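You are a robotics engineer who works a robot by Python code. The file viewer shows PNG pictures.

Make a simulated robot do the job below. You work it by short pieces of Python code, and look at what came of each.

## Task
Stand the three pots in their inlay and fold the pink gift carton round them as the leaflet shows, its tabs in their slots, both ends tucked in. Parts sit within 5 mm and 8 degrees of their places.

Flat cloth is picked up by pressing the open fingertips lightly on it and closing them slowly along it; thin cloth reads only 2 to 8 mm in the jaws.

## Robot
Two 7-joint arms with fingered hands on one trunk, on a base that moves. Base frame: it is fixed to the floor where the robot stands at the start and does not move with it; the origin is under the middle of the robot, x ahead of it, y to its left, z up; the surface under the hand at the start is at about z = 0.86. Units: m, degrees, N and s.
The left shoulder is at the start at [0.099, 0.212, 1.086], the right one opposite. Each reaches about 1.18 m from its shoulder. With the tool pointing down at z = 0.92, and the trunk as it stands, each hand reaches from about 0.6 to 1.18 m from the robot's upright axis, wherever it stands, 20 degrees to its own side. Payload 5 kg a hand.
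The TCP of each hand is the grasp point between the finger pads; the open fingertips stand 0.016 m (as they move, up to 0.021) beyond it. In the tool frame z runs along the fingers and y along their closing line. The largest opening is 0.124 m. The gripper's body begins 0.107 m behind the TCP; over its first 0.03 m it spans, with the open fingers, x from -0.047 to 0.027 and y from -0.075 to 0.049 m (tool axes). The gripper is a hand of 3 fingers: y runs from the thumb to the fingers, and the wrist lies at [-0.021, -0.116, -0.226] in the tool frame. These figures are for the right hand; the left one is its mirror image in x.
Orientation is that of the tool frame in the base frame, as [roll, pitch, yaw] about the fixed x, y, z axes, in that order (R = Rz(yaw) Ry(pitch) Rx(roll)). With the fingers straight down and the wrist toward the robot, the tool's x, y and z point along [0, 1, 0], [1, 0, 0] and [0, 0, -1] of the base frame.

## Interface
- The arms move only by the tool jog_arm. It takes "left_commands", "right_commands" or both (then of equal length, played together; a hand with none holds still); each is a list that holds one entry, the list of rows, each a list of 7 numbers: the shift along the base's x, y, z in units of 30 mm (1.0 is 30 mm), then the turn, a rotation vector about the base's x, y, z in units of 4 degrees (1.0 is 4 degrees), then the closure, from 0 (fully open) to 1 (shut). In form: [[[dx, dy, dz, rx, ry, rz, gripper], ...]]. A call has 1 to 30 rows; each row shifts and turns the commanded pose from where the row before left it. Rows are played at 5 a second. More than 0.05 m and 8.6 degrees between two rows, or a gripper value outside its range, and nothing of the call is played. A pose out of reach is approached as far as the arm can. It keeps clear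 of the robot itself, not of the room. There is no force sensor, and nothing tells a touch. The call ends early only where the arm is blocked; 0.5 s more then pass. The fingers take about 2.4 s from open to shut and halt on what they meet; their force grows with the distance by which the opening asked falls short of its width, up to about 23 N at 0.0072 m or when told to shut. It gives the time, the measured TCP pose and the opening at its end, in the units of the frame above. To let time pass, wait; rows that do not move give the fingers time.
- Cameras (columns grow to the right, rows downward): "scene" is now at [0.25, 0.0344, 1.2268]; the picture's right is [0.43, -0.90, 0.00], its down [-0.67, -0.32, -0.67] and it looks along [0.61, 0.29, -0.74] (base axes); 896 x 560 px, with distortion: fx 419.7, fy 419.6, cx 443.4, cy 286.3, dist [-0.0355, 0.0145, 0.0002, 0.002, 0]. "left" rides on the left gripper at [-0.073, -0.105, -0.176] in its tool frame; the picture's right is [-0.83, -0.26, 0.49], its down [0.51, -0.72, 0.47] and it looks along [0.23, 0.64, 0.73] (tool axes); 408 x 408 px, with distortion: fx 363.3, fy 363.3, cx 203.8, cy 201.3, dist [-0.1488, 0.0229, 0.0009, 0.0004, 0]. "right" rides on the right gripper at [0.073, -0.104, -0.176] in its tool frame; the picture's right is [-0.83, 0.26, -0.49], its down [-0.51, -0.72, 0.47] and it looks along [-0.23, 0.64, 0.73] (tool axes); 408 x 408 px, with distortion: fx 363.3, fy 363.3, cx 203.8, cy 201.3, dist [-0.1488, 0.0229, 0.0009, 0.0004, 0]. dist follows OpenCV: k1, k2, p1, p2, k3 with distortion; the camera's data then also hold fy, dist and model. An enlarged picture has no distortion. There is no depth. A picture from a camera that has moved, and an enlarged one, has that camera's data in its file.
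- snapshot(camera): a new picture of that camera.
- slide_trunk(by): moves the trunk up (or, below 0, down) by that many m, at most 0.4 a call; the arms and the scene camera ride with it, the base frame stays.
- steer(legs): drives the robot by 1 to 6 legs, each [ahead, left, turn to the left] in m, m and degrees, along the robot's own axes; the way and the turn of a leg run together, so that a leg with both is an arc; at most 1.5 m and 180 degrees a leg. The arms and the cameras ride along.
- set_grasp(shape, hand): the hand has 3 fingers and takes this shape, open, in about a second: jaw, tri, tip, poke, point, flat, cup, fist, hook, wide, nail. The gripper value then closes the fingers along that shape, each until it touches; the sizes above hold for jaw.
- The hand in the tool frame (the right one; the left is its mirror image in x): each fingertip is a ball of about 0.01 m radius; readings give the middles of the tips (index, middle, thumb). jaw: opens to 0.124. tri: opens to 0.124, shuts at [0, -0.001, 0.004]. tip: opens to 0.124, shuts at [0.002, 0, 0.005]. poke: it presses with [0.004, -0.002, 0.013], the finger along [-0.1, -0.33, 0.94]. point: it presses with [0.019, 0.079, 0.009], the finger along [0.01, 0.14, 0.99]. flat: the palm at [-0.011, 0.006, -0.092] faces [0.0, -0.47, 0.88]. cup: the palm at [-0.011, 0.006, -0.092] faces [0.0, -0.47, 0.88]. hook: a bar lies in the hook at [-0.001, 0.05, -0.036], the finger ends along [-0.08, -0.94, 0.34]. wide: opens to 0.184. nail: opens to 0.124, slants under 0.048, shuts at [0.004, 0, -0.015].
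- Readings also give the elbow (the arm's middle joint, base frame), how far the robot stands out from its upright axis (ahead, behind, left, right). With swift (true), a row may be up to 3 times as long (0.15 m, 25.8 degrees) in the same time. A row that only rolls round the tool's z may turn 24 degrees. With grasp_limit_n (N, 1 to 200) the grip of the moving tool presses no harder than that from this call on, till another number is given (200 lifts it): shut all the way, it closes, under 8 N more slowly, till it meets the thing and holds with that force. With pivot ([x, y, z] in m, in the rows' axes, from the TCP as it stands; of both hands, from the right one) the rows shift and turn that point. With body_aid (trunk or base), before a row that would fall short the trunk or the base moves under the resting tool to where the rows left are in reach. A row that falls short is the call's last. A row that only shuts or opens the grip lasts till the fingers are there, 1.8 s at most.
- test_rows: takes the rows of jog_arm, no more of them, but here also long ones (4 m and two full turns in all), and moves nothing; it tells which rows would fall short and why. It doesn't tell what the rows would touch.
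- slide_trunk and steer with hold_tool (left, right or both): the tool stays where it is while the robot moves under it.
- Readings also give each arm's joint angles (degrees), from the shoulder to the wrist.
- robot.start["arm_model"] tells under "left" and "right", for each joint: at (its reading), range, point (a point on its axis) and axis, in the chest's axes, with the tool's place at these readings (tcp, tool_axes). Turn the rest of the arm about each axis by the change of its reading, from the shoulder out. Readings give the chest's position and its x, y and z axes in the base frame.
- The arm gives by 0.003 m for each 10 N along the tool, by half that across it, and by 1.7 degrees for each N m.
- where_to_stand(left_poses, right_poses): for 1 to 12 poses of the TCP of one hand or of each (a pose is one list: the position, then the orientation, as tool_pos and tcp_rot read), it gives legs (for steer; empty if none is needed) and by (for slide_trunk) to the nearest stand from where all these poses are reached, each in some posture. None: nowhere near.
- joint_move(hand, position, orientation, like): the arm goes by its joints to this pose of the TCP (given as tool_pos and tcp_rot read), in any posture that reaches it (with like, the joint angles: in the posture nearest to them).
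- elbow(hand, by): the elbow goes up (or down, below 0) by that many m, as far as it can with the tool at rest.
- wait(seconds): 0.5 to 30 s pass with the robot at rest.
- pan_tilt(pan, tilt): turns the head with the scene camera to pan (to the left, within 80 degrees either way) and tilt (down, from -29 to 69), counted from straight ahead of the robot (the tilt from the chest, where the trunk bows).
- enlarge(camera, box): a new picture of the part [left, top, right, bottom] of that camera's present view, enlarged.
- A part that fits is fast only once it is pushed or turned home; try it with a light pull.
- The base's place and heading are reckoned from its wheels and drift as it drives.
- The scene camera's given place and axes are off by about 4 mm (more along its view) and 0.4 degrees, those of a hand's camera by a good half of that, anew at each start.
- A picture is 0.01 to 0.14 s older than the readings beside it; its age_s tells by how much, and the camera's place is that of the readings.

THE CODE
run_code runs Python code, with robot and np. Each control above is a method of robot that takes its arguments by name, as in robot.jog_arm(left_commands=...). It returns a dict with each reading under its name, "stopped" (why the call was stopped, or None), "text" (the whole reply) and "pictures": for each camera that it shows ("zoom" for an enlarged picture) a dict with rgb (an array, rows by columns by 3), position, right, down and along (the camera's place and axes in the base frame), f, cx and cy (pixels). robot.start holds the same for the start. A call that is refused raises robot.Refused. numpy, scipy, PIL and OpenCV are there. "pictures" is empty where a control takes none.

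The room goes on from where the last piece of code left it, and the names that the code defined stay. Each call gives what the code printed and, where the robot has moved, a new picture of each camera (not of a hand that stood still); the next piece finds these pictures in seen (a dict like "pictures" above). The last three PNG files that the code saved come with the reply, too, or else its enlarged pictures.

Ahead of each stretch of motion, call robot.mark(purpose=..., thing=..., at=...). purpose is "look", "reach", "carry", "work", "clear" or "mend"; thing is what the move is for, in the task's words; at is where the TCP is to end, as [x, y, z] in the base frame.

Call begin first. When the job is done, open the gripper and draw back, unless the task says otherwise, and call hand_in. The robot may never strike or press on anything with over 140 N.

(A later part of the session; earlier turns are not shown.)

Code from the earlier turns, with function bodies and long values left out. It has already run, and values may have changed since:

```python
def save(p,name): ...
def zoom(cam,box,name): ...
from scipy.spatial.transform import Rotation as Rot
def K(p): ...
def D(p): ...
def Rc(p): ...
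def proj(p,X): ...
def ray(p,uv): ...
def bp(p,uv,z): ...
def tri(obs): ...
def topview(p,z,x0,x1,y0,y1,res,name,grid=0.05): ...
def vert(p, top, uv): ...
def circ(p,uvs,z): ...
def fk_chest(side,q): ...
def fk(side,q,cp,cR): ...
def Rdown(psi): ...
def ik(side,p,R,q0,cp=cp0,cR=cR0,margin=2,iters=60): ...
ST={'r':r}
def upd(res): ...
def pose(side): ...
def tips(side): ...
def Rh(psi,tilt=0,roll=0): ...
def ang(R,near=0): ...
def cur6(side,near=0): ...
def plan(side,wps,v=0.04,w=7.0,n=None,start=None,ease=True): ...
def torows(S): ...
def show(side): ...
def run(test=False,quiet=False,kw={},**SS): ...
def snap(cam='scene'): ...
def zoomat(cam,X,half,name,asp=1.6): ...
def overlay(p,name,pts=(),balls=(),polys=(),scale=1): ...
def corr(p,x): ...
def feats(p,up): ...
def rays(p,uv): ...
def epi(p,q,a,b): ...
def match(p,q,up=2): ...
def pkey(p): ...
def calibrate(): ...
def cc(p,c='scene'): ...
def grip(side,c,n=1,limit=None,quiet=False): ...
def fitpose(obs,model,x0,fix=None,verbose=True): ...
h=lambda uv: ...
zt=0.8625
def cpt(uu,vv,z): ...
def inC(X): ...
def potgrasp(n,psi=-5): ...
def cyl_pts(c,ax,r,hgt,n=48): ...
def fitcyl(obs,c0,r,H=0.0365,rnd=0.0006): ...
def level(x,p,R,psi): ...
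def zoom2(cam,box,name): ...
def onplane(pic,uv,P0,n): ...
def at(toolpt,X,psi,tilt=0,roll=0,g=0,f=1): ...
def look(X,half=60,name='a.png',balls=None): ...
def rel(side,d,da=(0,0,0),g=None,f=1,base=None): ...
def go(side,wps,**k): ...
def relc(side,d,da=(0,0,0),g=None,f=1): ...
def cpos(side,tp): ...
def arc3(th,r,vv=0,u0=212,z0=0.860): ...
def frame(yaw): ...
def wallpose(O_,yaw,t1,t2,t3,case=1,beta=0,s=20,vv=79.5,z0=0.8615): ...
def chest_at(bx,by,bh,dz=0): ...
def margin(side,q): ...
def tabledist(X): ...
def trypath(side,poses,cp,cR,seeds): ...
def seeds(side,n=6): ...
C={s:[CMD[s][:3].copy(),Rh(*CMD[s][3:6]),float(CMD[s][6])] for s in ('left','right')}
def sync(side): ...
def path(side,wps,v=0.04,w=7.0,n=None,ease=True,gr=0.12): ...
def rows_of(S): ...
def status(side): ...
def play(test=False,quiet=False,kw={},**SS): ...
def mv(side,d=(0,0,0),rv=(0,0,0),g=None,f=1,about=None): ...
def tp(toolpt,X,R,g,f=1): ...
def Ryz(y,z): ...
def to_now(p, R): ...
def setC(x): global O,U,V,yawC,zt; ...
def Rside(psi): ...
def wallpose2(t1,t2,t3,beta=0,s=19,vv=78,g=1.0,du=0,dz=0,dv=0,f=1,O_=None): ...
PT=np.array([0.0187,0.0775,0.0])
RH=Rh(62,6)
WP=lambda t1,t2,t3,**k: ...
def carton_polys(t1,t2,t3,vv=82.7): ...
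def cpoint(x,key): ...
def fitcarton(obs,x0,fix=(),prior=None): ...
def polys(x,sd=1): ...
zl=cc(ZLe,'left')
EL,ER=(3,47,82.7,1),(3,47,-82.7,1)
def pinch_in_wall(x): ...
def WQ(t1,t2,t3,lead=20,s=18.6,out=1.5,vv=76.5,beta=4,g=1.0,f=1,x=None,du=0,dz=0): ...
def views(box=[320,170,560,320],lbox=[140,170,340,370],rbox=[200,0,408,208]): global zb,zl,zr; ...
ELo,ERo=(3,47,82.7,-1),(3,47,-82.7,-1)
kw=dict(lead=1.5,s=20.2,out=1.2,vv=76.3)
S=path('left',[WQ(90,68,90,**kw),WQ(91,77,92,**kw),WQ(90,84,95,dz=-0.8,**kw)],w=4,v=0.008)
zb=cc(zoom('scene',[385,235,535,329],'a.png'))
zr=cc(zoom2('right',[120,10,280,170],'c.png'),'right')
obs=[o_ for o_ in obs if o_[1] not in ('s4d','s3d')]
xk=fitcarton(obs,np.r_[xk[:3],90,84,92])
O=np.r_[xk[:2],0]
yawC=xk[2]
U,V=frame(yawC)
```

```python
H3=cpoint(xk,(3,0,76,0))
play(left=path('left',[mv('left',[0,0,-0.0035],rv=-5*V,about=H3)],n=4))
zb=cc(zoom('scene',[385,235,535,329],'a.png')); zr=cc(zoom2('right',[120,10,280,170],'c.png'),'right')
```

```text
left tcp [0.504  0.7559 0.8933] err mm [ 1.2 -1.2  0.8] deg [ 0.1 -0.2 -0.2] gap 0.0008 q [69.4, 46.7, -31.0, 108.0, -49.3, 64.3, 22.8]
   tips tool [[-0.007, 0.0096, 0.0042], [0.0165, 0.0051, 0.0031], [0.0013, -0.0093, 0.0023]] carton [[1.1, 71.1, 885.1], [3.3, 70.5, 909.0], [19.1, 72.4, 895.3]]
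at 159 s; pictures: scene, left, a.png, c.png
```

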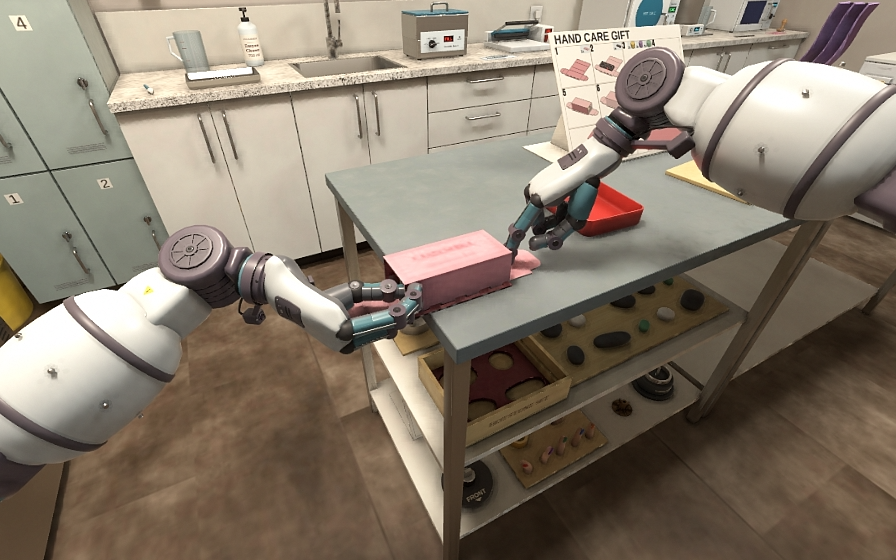

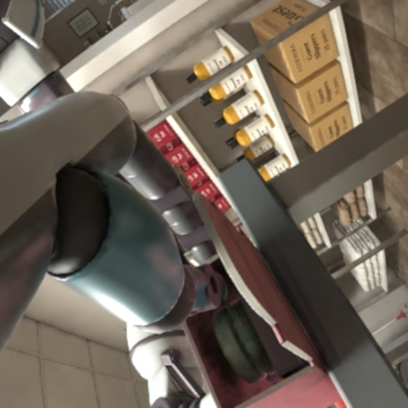

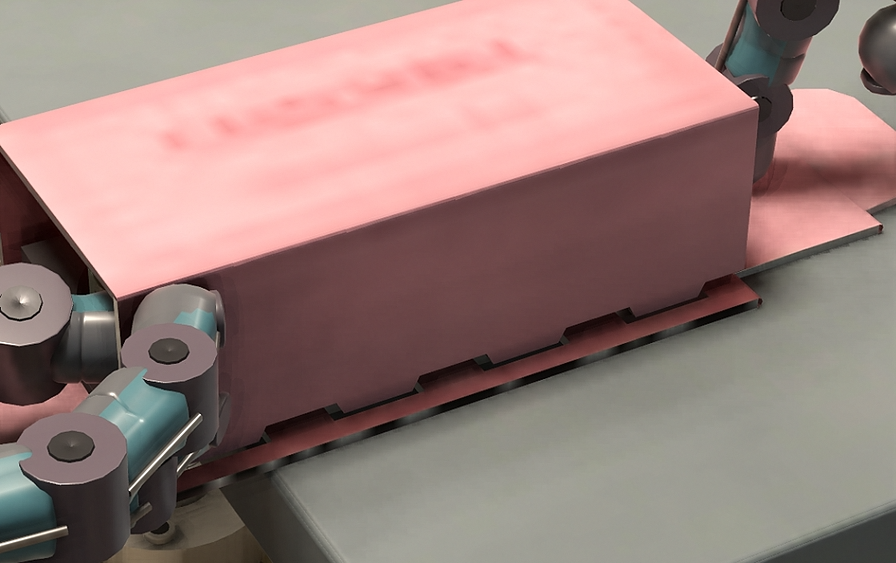

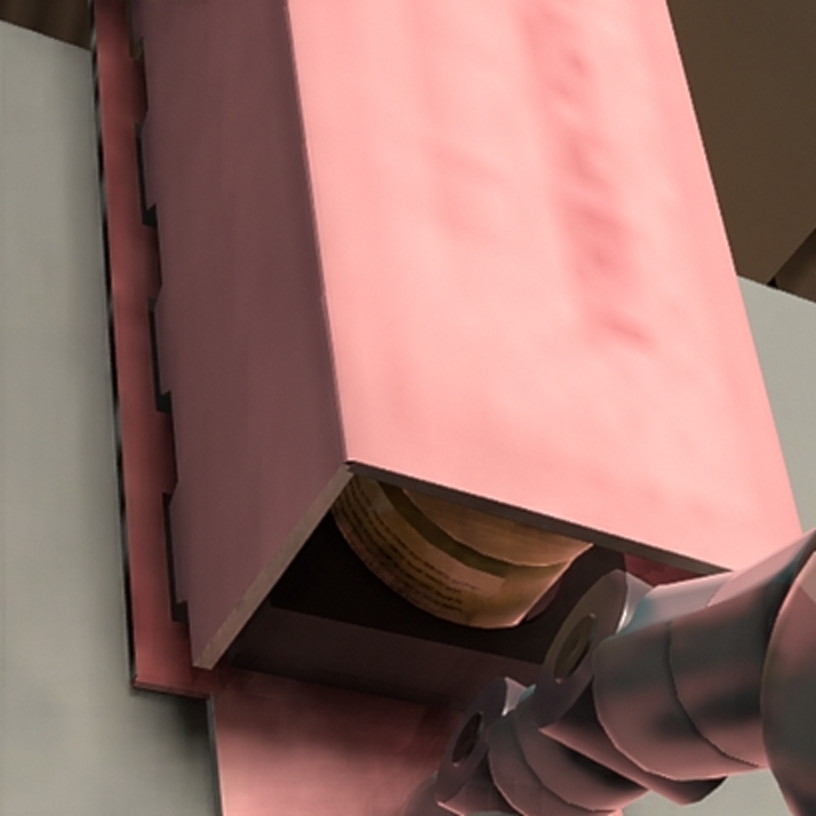

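```python
a=inC(tri([(zb,(744,268)),(zr,h((194,665)))])[0]); print('ERo',a,'top',inC(tri([(zb,(757,107)),(zr,h((346,463)))])[0]))
```

```text
ERo [  6.1 -82.4 867.6] top [  8.5 -82.  913.9]
at 159 s; pictures: none, as the robot has not moved
```

```python
H3=cpt(10,76,0.9135)
w1=mv('left',0.0012*U+[0,0,-0.001],rv=-1.5*V,about=H3,f=0.5)
w2=(w1[0]+[0,0,-0.0065],w1[1],1.0)
play(left=path('left',[w1,w2],v=0.003))
zb=cc(zoom('scene',[385,235,535,329],'a.png')); zr=cc(zoom2('right',[120,10,280,170],'c.png'),'right')
```

```text
left tcp [0.5057 0.7584 0.8879] err mm [1.1 1.3 2.9] deg [ 0.1 -0.2  0. ] gap 0.0016 q [69.3, 46.8, -31.1, 108.1, -50.3, 64.2, 21.7]
   tips tool [[-0.0079, 0.0093, 0.0035], [0.014, 0.0067, 0.0026], [0.0013, -0.0093, 0.0023]] carton [[3.5, 74.3, 878.7], [3.3, 73.7, 900.7], [20.8, 74.9, 890.2]]
at 160 s; pictures: scene, left, a.png, c.png
```

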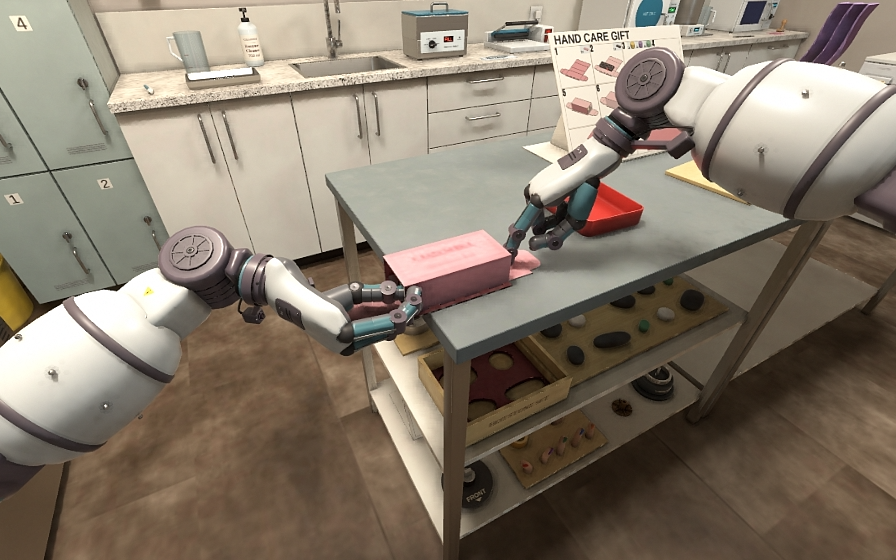

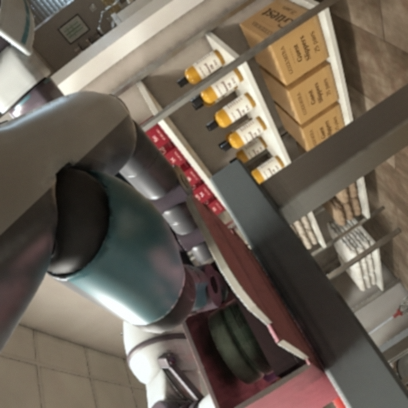

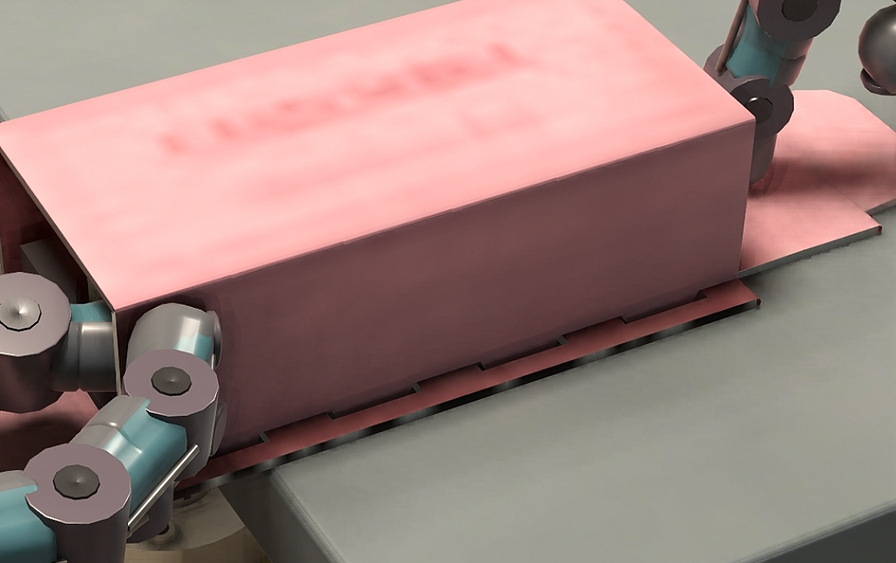

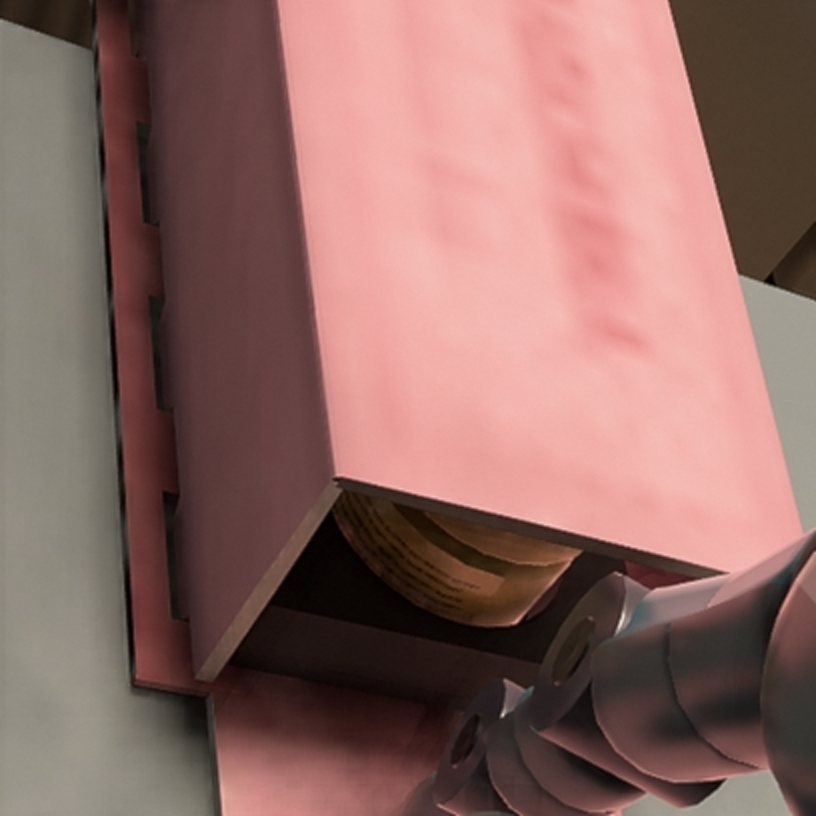

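```python
print('ERo',inC(tri([(zb,(740,278)),(zr,h((196,680)))])[0]),'top',inC(tri([(zb,(754,122)),(zr,h((335,480)))])[0]),'lipR',inC(tri([(zb,(759,300)),(zr,h((133,683)))])[0]))
status('right')
zoom('scene',[455,265,525,309],'a.png'); zoom2('right',[135,90,195,150],'b.png');
```

```text
ERo [  7.8 -82.7 863.5] top [  8.8 -82.  909.5] lipR [ -0.6 -83.3 861.5]
right tcp [0.5206 0.4975 0.8766] err mm [-0.7  1.2  3.3] deg [ 1.  -0.3 -0.2] gap 0.1189 q [122.6, 38.7, -80.6, 77.5, 111.9, -77.7, -55.5]
   tips tool [[0.0187, 0.0775, 0.0001], [-0.0144, -0.0086, -0.0689], [0.0231, 0.0367, -0.0319]] carton [[46.6, -106.7, 869.8], [38.3, -192.8, 945.9], [25.0, -138.1, 905.3]]
at 160 s; pictures: a.png, b.png
```

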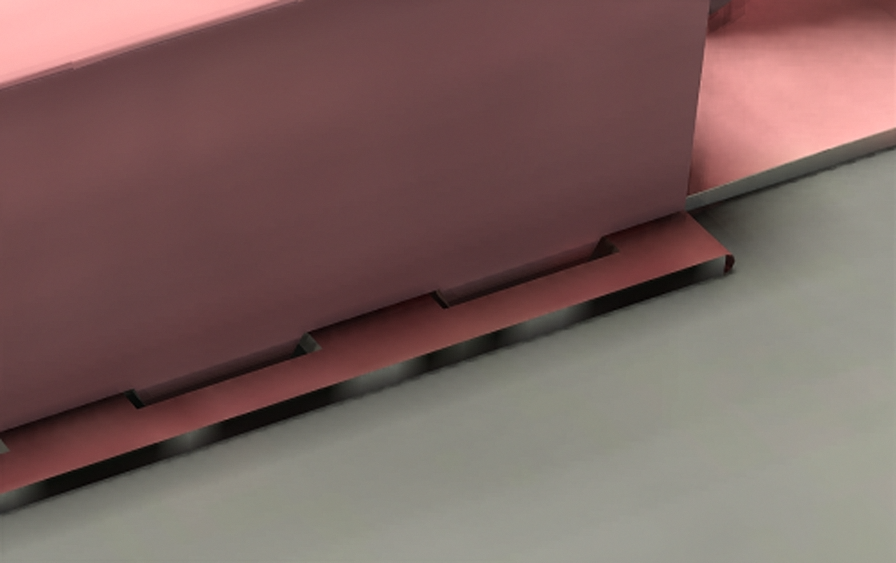

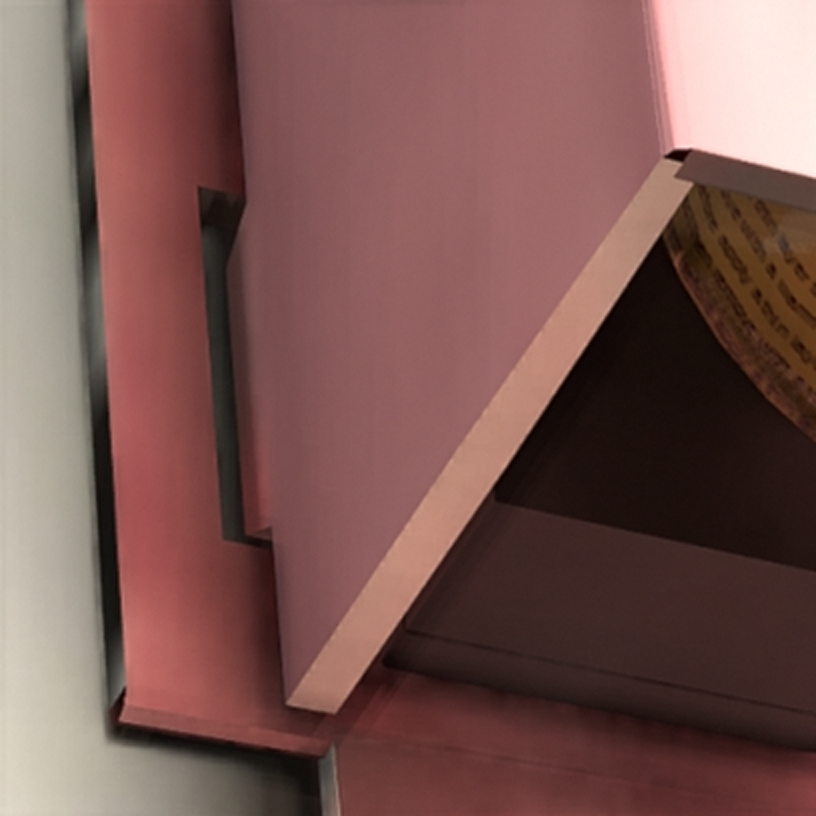

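```python
robot.mark(purpose='work',thing='tabs',at=list(tp(PT,cpt(15,-15,0.918),RH,0)[0]))
SR=path('right',[tp(PT,cpt(46,-112,0.90),RH,0),tp(PT,cpt(38,-100,0.937),RH,0),tp(PT,cpt(16,-25,0.938),RH,0),tp(PT,cpt(15,-15,0.922),RH,0,0.5),tp(PT,cpt(15,-15,0.9085),RH,0,0.15)],v=0.025)
SL=path('left',[mv('left',[0,0,0.0012])],n=2)
play(right=SR,left=SL)
zb=cc(zoom('scene',[385,235,535,329],'a.png')); zoom('scene',[455,265,525,309],'b.png');
```

```text
right tcp [0.4878 0.5883 0.924 ] err mm [-1.5 -1.   7.4] deg [ 1.8 -0.9 -0. ] gap 0.1189 q [125.1, 40.6, -79.8, 91.7, 111.6, -74.9, -42.7]
   tips tool [[0.0191, 0.0772, -0.0004], [-0.0144, -0.0086, -0.0689], [0.0231, 0.0367, -0.0319]] carton [[13.1, -15.8, 919.0], [4.9, -103.0, 993.3], [-8.3, -47.7, 953.3]]
left tcp [0.5058 0.7584 0.8881] err mm [1.2 1.3 1.9] deg [ 0.  -0.4  0. ] gap 0.0016 q [69.3, 46.8, -31.1, 108.0, -50.3, 64.2, 21.7]
   tips tool [[-0.0079, 0.008, 0.0044], [0.014, 0.0067, 0.0026], [0.0003, -0.0098, 0.0035]] carton [[4.9, 73.4, 879.0], [3.4, 73.7, 900.9], [21.5, 73.8, 889.4]]
at 163 s; pictures: scene, right, a.png, b.png
```

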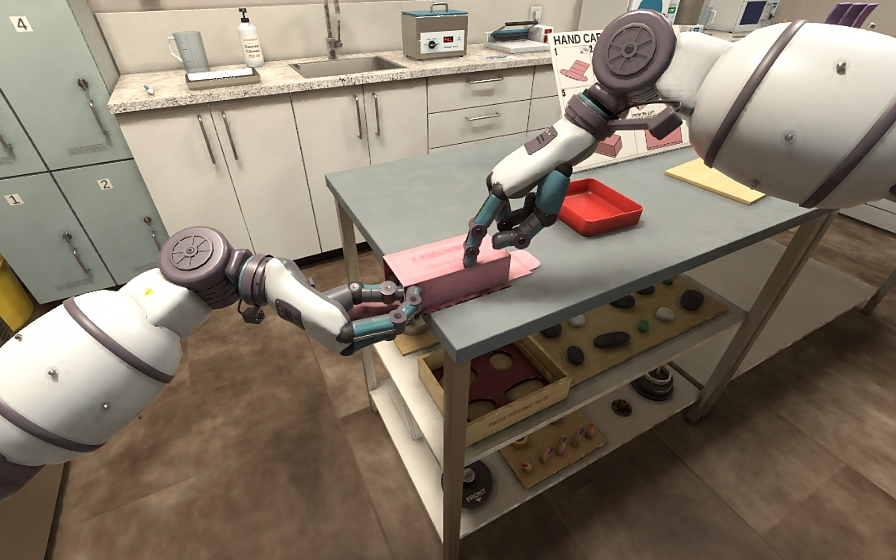

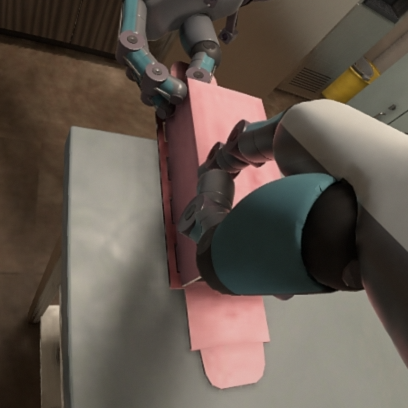

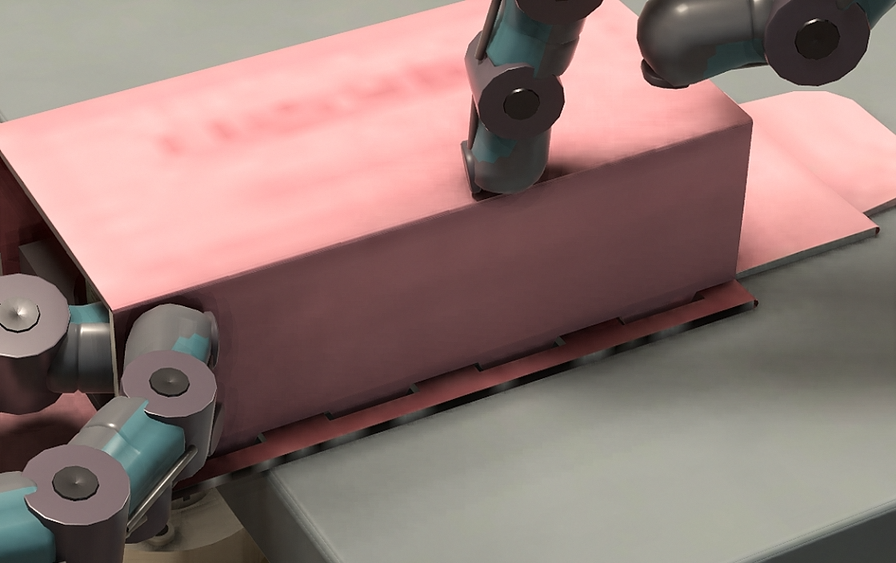

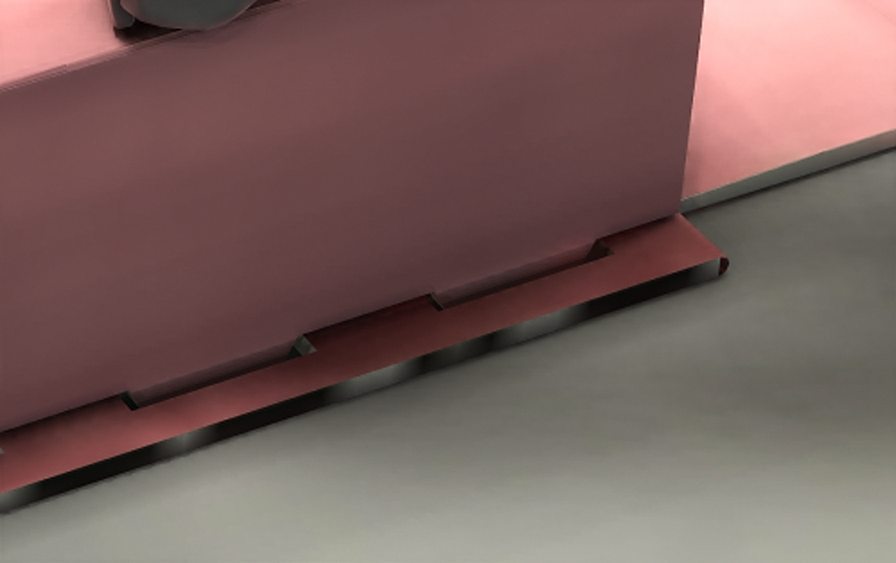

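```python
robot.mark(purpose='clear',thing='pink gift carton',at=list(C['left'][0]+[0,0.11,0.04]))
play(left=path('left',[mv('left',[0,0,0.001],g=0.93)],n=1))
play(left=path('left',[mv('left',[0,0.025,0.002],f=0.4),mv('left',[-0.005,0.10,0.04],g=0.85)],v=0.025))
zb=cc(zoom('scene',[335,215,555,353],'a.png'))
```

```text
left tcp [0.5054 0.757  0.8873] err mm [ 0.8 -0.1  0.1] deg [ 0.1 -0.3  0. ] gap 0.0039 q [69.2, 46.8, -31.1, 108.0, -50.4, 64.2, 21.7]
   tips tool [[-0.0076, 0.0108, 0.0035], [0.0138, 0.0082, 0.0035], [0.0012, -0.0118, 0.0023]] carton [[1.7, 72.9, 878.2], [1.5, 71.4, 899.7], [22.9, 73.5, 889.8]]
left tcp [0.5008 0.8587 0.928 ] err mm [1.2 1.6 0.8] deg [-0.3 -0.1  0.1] gap 0.0163 q [60.9, 58.0, -21.1, 114.2, -40.7, 66.5, 19.4]
   tips tool [[-0.0086, 0.019, 0.0043], [0.0164, 0.0197, 0.0056], [0.0008, -0.0205, 0.0038]] carton [[-11.0, 173.8, 916.9], [-14.8, 170.8, 941.4], [27.0, 173.9, 931.1]]
at 166 s; pictures: scene, right, left, a.png
```

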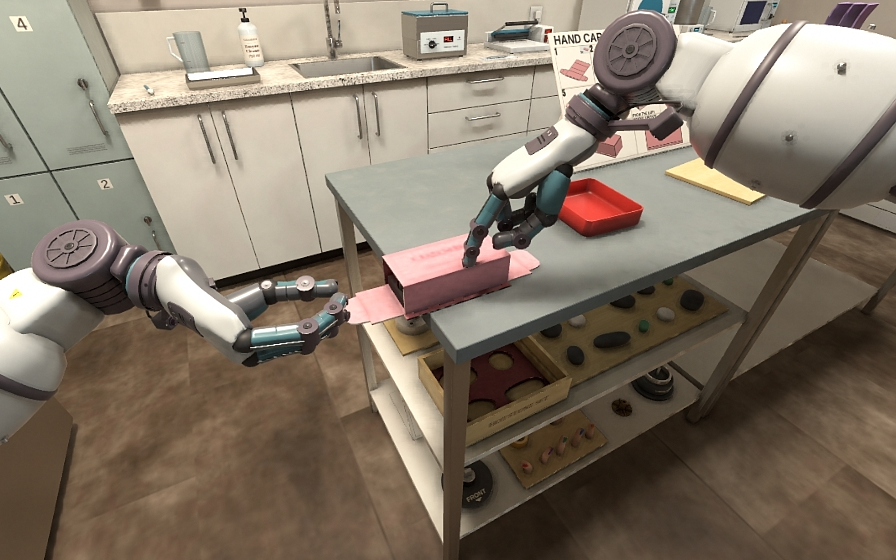

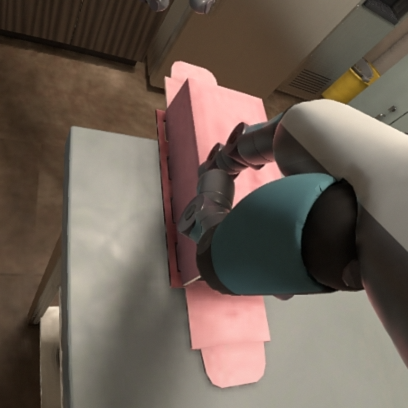

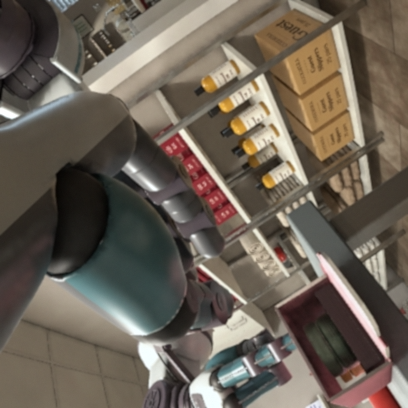

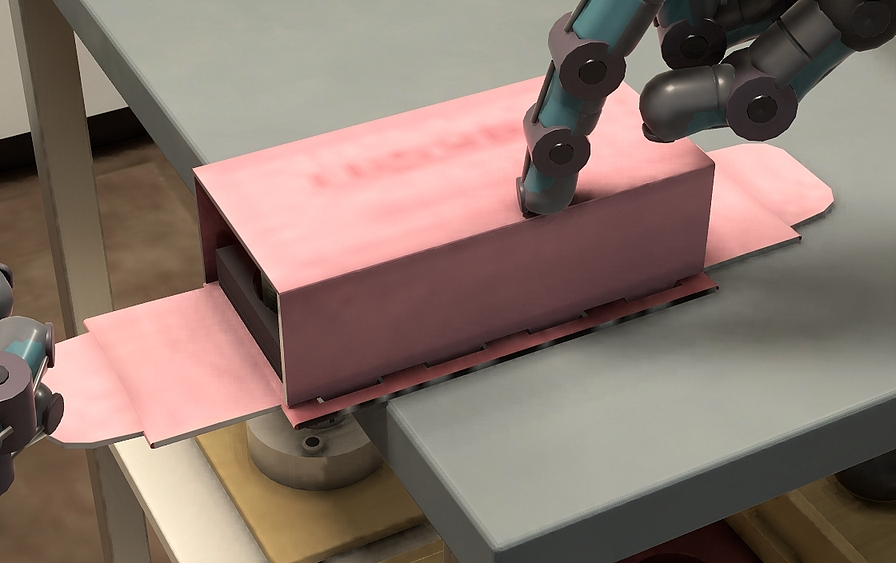

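```python
zl0=cc(zoom2('left',[268,258,408,398],'b.png'),'left')
robot.mark(purpose='clear',thing='tabs',at=list(C['right'][0]+[0,0,0.03]))
play(right=path('right',[mv('right',[0,0,0.012],f=0.4),mv('right',[0,-0.003,0.03])],v=0.012))
zb=cc(zoom('scene',[365,222,545,335],'a.png')); zl=cc(zoom2('left',[268,258,408,398],'c.png'),'left')
```

```text
right tcp [0.4895 0.5842 0.9463] err mm [ 0.2 -2.1 -0.3] deg [0.  0.1 0. ] gap 0.0 q [127.0, 39.8, -79.3, 91.0, 111.2, -77.7, -41.4]
   tips tool [[0.019, 0.0767, 0.0], [-0.0144, -0.0086, -0.0689], [0.0231, 0.0367, -0.0319]] carton [[14.5, -20.6, 938.3], [7.7, -104.9, 1015.7], [-6.1, -50.9, 974.2]]
at 167 s; pictures: scene, right, b.png, a.png, c.png
```

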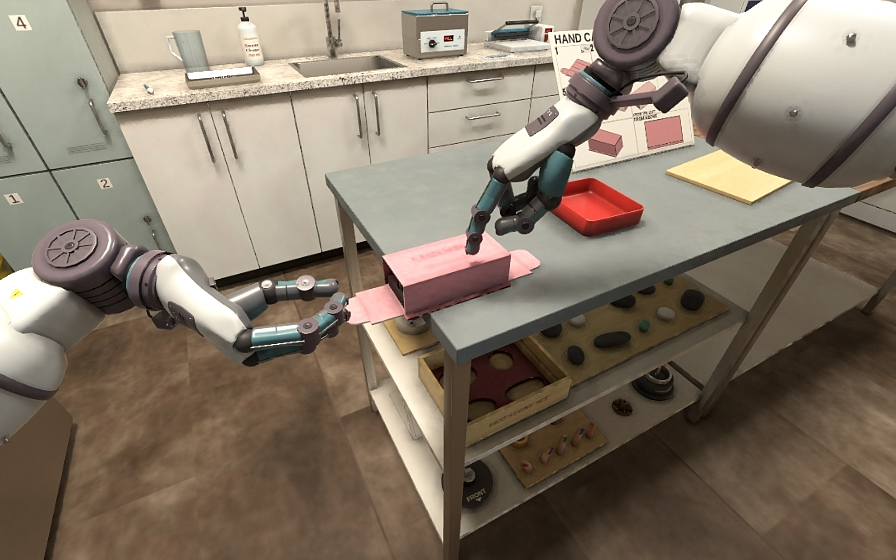

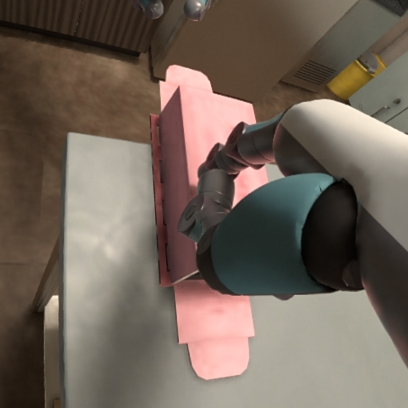

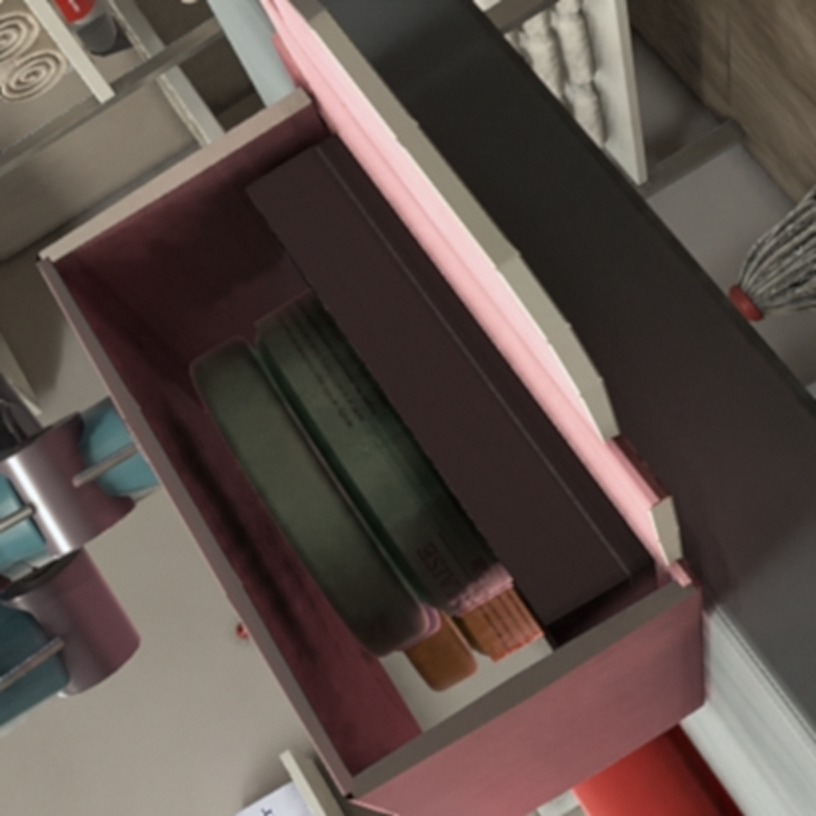

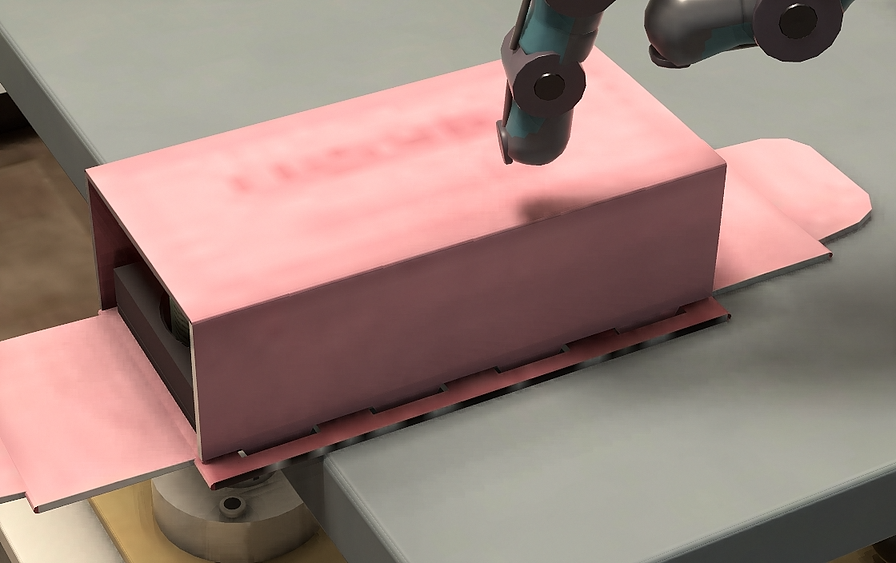

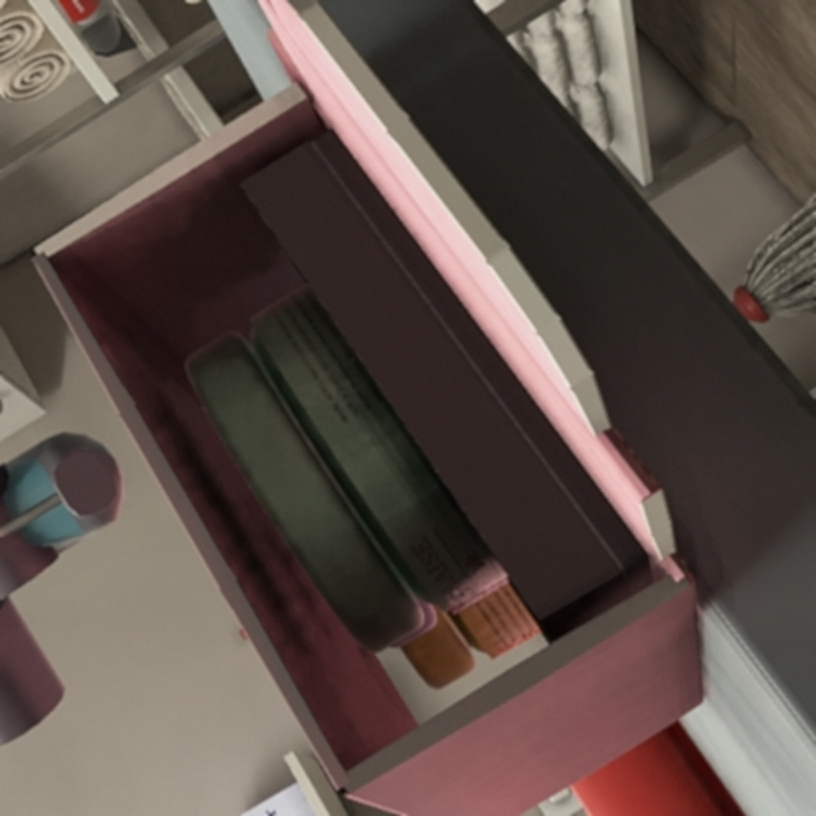

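```python
obs=[(zb,'fRf',(831,252)),(zb,'lipR',(729,313)),(zb,'fLr',(194,459)),(zb,'fLbr',(100,316)),(zb,'lipL',(211,483)),(zb,'s1d',(320,432)),(zb,'s3a',(500,373)),(zb,ERo,(712,297)),(zb,ELo,(204,461)),(zb,(3,0,-82.7,-1),(726,165)),(zb,(3,0,82.7,-1),(193,323)),(zb,(2,0,82.7,-1),(87,169)),
 (zl,ELo,h((296,83))),(zl,EL,h((308,100))),(zl,(3,0,82.7,-1),h((36,246))),(zl,(2,0,82.7,-1),h((340,794))),(zl,'fLbr',h((665,565)))]
obs=[o_ for o_ in obs if o_[1] not in ('s1d','s3a')]
xk=fitcarton(obs,np.r_[xk[:3],90,90,90]); O=np.r_[xk[:2],0]; yawC=xk[2]; U,V=frame(yawC)
def onv(pic,uv,vv): return inC(onplane(pic,uv,cpt(0,vv,0),V))
for n_,uv,vv in [('fw out bot',(296,83),82.7),('fw in bot',(308,100),82.7),('fw in top',(49,257),82.7),('lid top front',(32,257),82.7),('lid in back',(347,775),82.7),('lid top back',(338,792),82.7),('bw out bot',(692,590),82.7),('inlay tf',(242,185),79),('inlay tb',(543,621),79),('inlay bb',(645,558),79),('pot top f',(187,360),51),('pot top b',(368,648),51),('pot top near',(262,520),73)]:
    print(n_,onv(zl,h(uv),vv))
print(inC(tri([(zb,(114,268)),(zl,h((543,621)))])[0]))
```

```text
carton [ 0.4958  0.6817 -0.668  88.3239 91.2221 90.3209] total 269.9 res [0.1 0.  0.9 1.3 0.4 0.4 0.9 0.5 0.6 0.7 0.6 0.7 0.6 0.2 0.7]
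fw out bot [  9.1  82.7 863.3]
fw in bot [ 12.2  82.7 863.4]
fw in top [ 11.6  82.7 908.3]
lid top front [ 10.2  82.7 910.6]
lid in back [ 86.2  82.7 908.9]
lid top back [ 87.3  82.7 911. ]
bw out bot [ 87.5  82.7 861.3]
inlay tf [ 16.4  79.  878.4]
inlay tb [ 82.2  79.  878.2]
inlay bb [ 81.8  79.  863.3]
pot top f [ 25.3  51.  901. ]
pot top b [ 71.2  51.  900.6]
pot top near [ 54.9  73.  902.3]
[ 82.1  78.6 878.1]
at 167 s; pictures: none, as the robot has not moved
```

```python
sync('right')
def rot(axis,deg): return Rot.from_rotvec(np.array(axis,float)*deg,degrees=True).as_matrix()
R0_=C['left'][1]; Rg=Rh(yawC)
Xg=cpt(49.5,17,0.8965)
mid=[]
for k,(ro,pi) in enumerate([(45,0),(90,8),(130,30),(162,60)]):
    mid.append(rot(U,pi)@rot(V,ro)@R0_)
print([Rot.from_matrix(m).apply([0,0,1]).round(2) for m in mid], np.degrees(Rot.from_matrix(Rg@mid[-1].T).magnitude()))
ps=[[0.52,0.86,0.98],[0.55,0.84,1.02],[0.57,0.80,1.03],[0.56,0.74,1.01]]
w=[(p_,m,g_) for p_,m,g_ in zip(ps,mid,[0.7,0.5,0.3,0.15])]+[(Xg+[0,0,0.065],Rg,0.12),(Xg+[0,0,0.04],Rg,0.12,0.6)]
SL=path('left',w,w=8)
SR=path('right',[mv('right',[0,-0.02,0.03]),([0.40,0.47,0.99],Rh(45,-25),0)])
play(test=True,left=SL,right=SR)
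cpN=np.array(ST['r']['chest position']); cRN=np.array(ST['r']['chest axes']).T
def simq(side,S,every=3):
    q=np.array(ST['r'][side+'_joint angles'])
    for i,s_ in enumerate(S):
        q,e=ik(side,s_[0],s_[1],q,cpN,cRN,margin=1,iters=15)
        if i%every==0 or i==len(S)-1: print(i,q.round(0),round(e,4))
simq('left',SL)
```

```text
[array([-0.04, -1.  , -0.06]), array([-0.08, -0.98, -0.16]), array([-0.08, -0.88, -0.48]), array([-0.05, -0.55, -0.83])] 41.91497081967843
31 rows: every row is in reach
left fingertips at the last pose, as now bent (base frame): [[0.566, 0.689, 0.932], [0.566, 0.714, 0.932], [0.527, 0.699, 0.933]]
right fingertips at the last pose, as now bent (base frame): [[0.435, 0.534, 1.023], [0.384, 0.435, 1.049], [0.397, 0.501, 1.035]]
0 [ 61.  58. -21. 115. -41.  66.  20.] 0.0
3 [ 61.  57. -21. 112. -31.  66.  27.] 0.0
6 [ 60.  56. -21. 110. -19.  62.  39.] 0.0
9 [ 59.  56. -21. 111.  -8.  51.  53.] 0.0
12 [ 59.  58. -23. 114.   1.  37.  66.] 0.0
15 [ 64.  64. -29. 120.   7.  15.  80.] 0.0
18 [ 91.  72. -56. 125.  16.  -5.  94.] 0.0
21 [117.  67. -76. 128.  39. -35.  90.] 0.0
24 [125.  55. -76. 125.  53. -66.  93.] 0.0
27 [131.  39. -81. 117.  57. -93.  99.] 0.0
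30 [ 134.   31.  -88.  110.   62. -104.  104.] 0.0
31 [ 134.   31.  -90.  110.   62. -103.  104.] 0.0
at 167 s; pictures: scene
```

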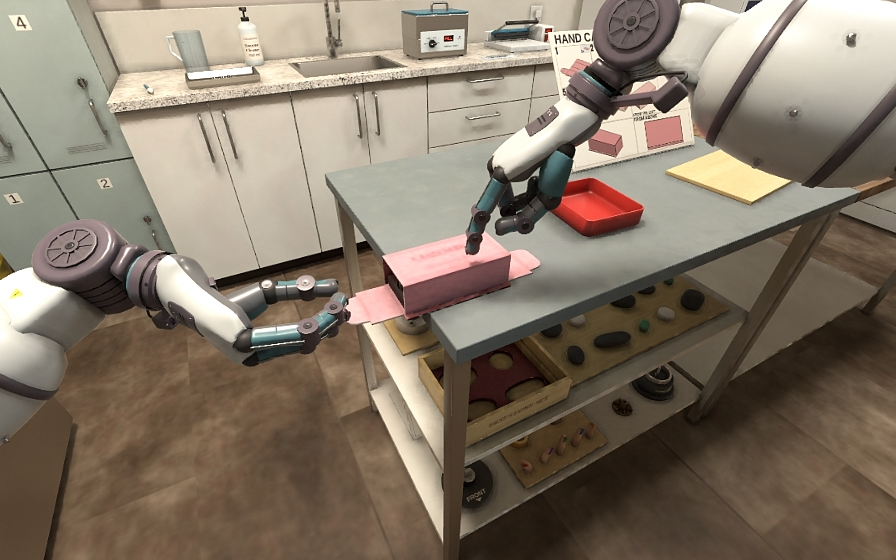

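```python
robot.mark(purpose='reach',thing='pink gift carton',at=list(Xg))
play(left=SL,right=SR)
res=upd(robot.set_grasp(shape='jaw',hand='right'))
zb=cc(zoom('scene',[345,190,565,328],'a.png')); overlay(zb,'a.png',balls=tips('left'),polys=polys(xk,-1)[1:])
```

```text
left tcp [0.5466 0.6989 0.9362] err mm [ 1.1  0.8 -0.3] deg [ 0.   0.1 -0. ] gap 0.11 q [132.4, 31.2, -88.1, 109.9, 60.9, -103.6, 103.4]
   tips tool [[-0.0088, 0.0638, 0.0055], [0.015, 0.0633, 0.0058], [-0.0004, -0.0649, 0.0041]] carton [[114.4, 8.9, 930.6], [113.9, 32.7, 930.3], [-14.3, 17.4, 932.2]]
right tcp [0.3999 0.4703 0.9896] err mm [-0.1  0.3 -0.4] deg [-0.2 -0.1 -0.1] gap 0.0 q [113.2, 64.6, -65.7, 98.8, 131.0, -58.5, -51.1]
   tips tool [[0.019, 0.0767, 0.0], [-0.0144, -0.0086, -0.0689], [0.0231, 0.0367, -0.0319]] carton [[-58.4, -149.5, 1021.8], [-109.1, -248.7, 1048.5], [-96.1, -182.1, 1033.9]]
at 176 s; pictures: scene, right, left, a.png
```

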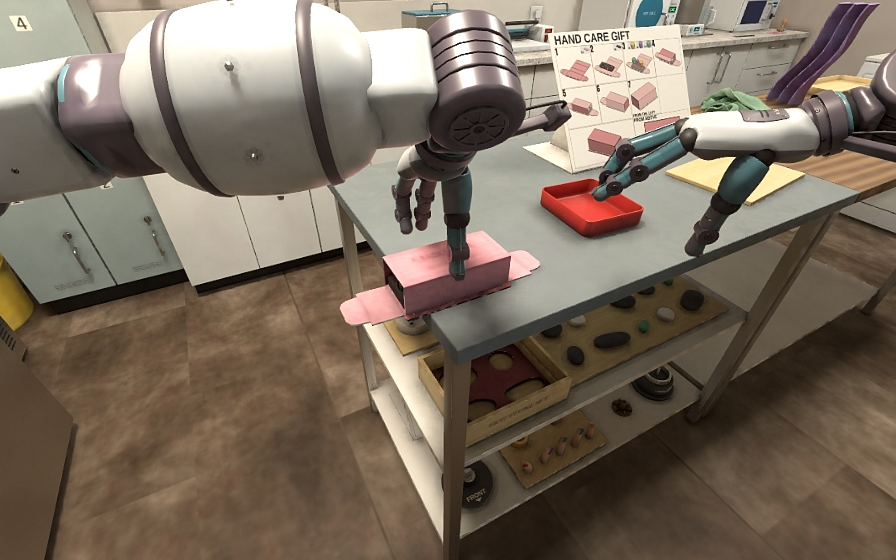

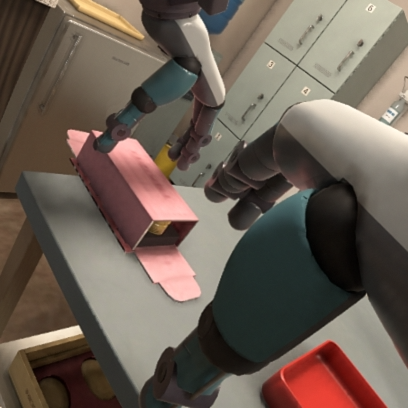

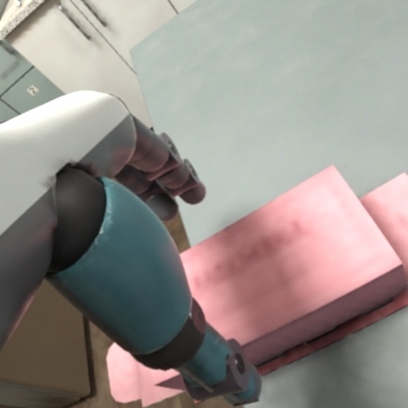

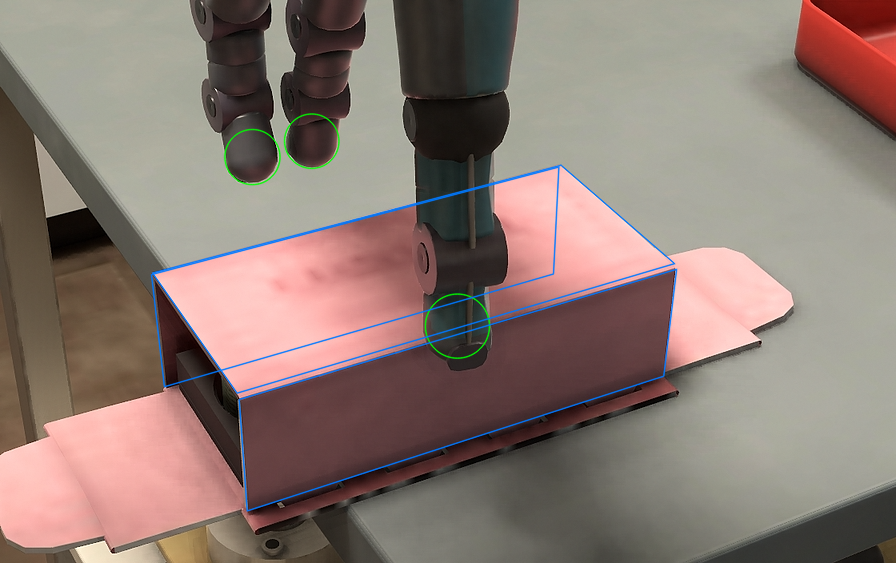

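```python
C['right'][2]=0
for yw in (-45,-38):
  Uy,Vy=frame(yw); cen=np.array([0.490,0.666,0.8607])
  for side,sg in (('right',-1),('left',1)):
    q=np.array(ST['r'][side+'_joint angles']); out=[]
    for a,s_,h_ in [(35,52,0),(10,48,10),(-20,40,15),(30,60,30),(70,45,10),(45,25,38),(60,10,40)]:
        q,e=ik(side,cen+sg*Vy*(83+s_)/1000+[0,0,h_/1000],Rh(yw-sg*90,-a),q,cpN,cRN); print(yw,side,a,q.round(0),round(e,4),fk(side,q,cpN,cRN)[2][[3,5]].round(2).tolist())
```

```text
-45 right 35 [ 95.  66. -64. 110. 136. -39. -64.] 0.0 [[-0.19, 0.35, 0.98], [0.25, 0.4, 0.98]]
-45 right 10 [115.  61. -77. 111. 109. -53. -33.] 0.0 [[-0.12, 0.34, 1.04], [0.3, 0.45, 1.07]]
-45 right -20 [127.  47. -86. 107.  96. -78. -16.] 0.0 [[-0.0, 0.36, 1.09], [0.4, 0.54, 1.13]]
-45 right 30 [101.  67. -67. 111. 130. -42. -55.] 0.0 [[-0.19, 0.34, 1.01], [0.25, 0.4, 1.03]]
-45 right 70 [ 58.  50. -27. 103. 160. -47. -95.] 0.0 [[-0.2, 0.43, 0.8], [0.24, 0.38, 0.84]]
-45 right 45 [ 82.  61. -48. 110. 138. -39. -66.] 0.0 [[-0.18, 0.36, 0.92], [0.26, 0.4, 0.98]]
-45 right 60 [ 68.  53. -34. 108. 149. -40. -81.] 0.0 [[-0.18, 0.4, 0.84], [0.26, 0.41, 0.91]]
-45 left 35 [104.  45. -68.  81. 144. -75. -81.] 0.0001 [[0.52, 1.28, 0.96], [0.76, 0.9, 0.98]]
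-45 left 10 [116.  44. -77.  87. 125. -75. -66.] 0.0 [[0.54, 1.26, 1.03], [0.71, 0.85, 1.07]]
-45 left -20 [128.  37. -88.  93. 105. -82. -49.] 0.0 [[0.55, 1.2, 1.1], [0.61, 0.76, 1.13]]
-45 left 30 [108.  46. -68.  82. 140. -76. -76.] 0.0 [[0.53, 1.28, 0.98], [0.76, 0.9, 1.03]]
-45 left 70 [ 84.  36. -44.  72. 160. -83. -88.] 0.0 [[0.47, 1.24, 0.83], [0.77, 0.92, 0.84]]
-45 left 45 [ 94.  41. -51.  81. 142. -77. -76.] 0.0 [[0.51, 1.26, 0.9], [0.75, 0.9, 0.98]]
-45 left 60 [ 86.  36. -43.  79. 150. -78. -80.] 0.0 [[0.48, 1.24, 0.85], [0.75, 0.9, 0.91]]
-38 right 35 [ 95.  62. -63. 103. 139. -49. -70.] 0.0 [[-0.16, 0.35, 0.97], [0.29, 0.37, 0.98]]
-38 right 10 [114.  58. -75. 106. 115. -59. -43.] 0.0 [[-0.1, 0.34, 1.03], [0.33, 0.43, 1.07]]
-38 right -20 [126.  45. -85. 104.  98. -79. -25.] 0.0 [[0.01, 0.36, 1.09], [0.41, 0.53, 1.13]]
-38 right 30 [101.  63. -65. 104. 134. -51. -62.] 0.0 [[-0.15, 0.34, 0.99], [0.29, 0.37, 1.03]]
-38 right 70 [ 64.  48. -31.  96. 160. -57. -92.] 0.0 [[-0.16, 0.43, 0.8], [0.27, 0.35, 0.84]]
-38 right 45 [ 83.  56. -45. 103. 139. -50. -68.] 0.0 [[-0.15, 0.37, 0.91], [0.29, 0.38, 0.98]]
-38 right 60 [ 71.  50. -35. 101. 148. -51. -80.] 0.0 [[-0.14, 0.4, 0.84], [0.29, 0.38, 0.91]]
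-38 left 35 [103.  51. -69.  89. 145. -65. -78.] 0.0 [[0.51, 1.32, 0.97], [0.73, 0.94, 0.98]]
-38 left 10 [117.  48. -79.  94. 124. -68. -59.] 0.0 [[0.53, 1.29, 1.04], [0.68, 0.88, 1.07]]
-38 left -20 [130.  39. -90.  96. 104. -79. -41.] 0.0 [[0.55, 1.21, 1.11], [0.6, 0.77, 1.13]]
-38 left 30 [107.  51. -69.  90. 140. -67. -72.] 0.0 [[0.52, 1.32, 0.99], [0.73, 0.93, 1.03]]
-38 left 70 [ 78.  40. -41.  80. 160. -74. -89.] 0.0 [[0.45, 1.29, 0.82], [0.74, 0.95, 0.84]]
-38 left 45 [ 91.  45. -49.  89. 141. -68. -73.] 0.0 [[0.49, 1.3, 0.9], [0.72, 0.93, 0.98]]
-38 left 60 [ 82.  40. -41.  87. 149. -68. -79.] 0.0 [[0.47, 1.28, 0.84], [0.72, 0.93, 0.91]]
at 176 s; pictures: none, as the robot has not moved
```

```python
Xg=cpt(50,17,0.8965)
play(left=path('left',[(Xg,Rg,0.25)],v=0.015),quiet=True)
play(left=path('left',[mv('left',g=1.0)],n=1),kw={'grasp_limit_n':8})
cen0=cpt(48,0,0); cen1=np.array([0.490,0.666,0]); dy=-45-yawC
w=[mv('left',(cen1-cen0)*t,rv=(0,0,dy*t),about=cen0) for t in (0.33,0.67,1.0)]
robot.mark(purpose='carry',thing='pink gift carton',at=list(w[-1][0]))
play(left=path('left',w,v=0.012,w=4))
zb=cc(zoom('scene',[360,215,580,353],'a.png')); zr=cc(zoom2('right',[0,90,230,320],'c.png'),'right'); zl=cc(zoom2('left',[208,170,408,370],'b.png'),'left')
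```

```text
left tcp [0.5483 0.6992 0.8975] err mm [2.3 1.1 1. ] deg [ 0.   0.1 -0. ] gap 0.0812 q [130.2, 31.6, -90.2, 110.6, 58.4, -101.7, 104.9]
   tips tool [[-0.0077, 0.0456, 0.005], [0.015, 0.0461, 0.0048], [-0.0005, -0.0541, 0.004]] carton [[97.9, 10.4, 892.4], [98.4, 33.1, 892.6], [-1.8, 17.6, 893.6]]
left tcp [0.5065 0.6763 0.8966] err mm [ 3.1 -0.3  0.1] deg [ 0.2 -0.2  0.2] gap 0.0744 q [130.0, 37.7, -89.5, 116.2, 59.8, -76.2, 68.2]
   tips tool [[-0.0078, 0.0424, 0.0047], [0.0146, 0.0439, 0.005], [-0.0003, -0.0514, 0.0045]] carton [[35.8, -40.4, 891.9], [52.5, -25.4, 891.7], [-26.3, 30.3, 892.1]]
at 183 s; pictures: scene, right, left, a.png, c.png, b.png
```

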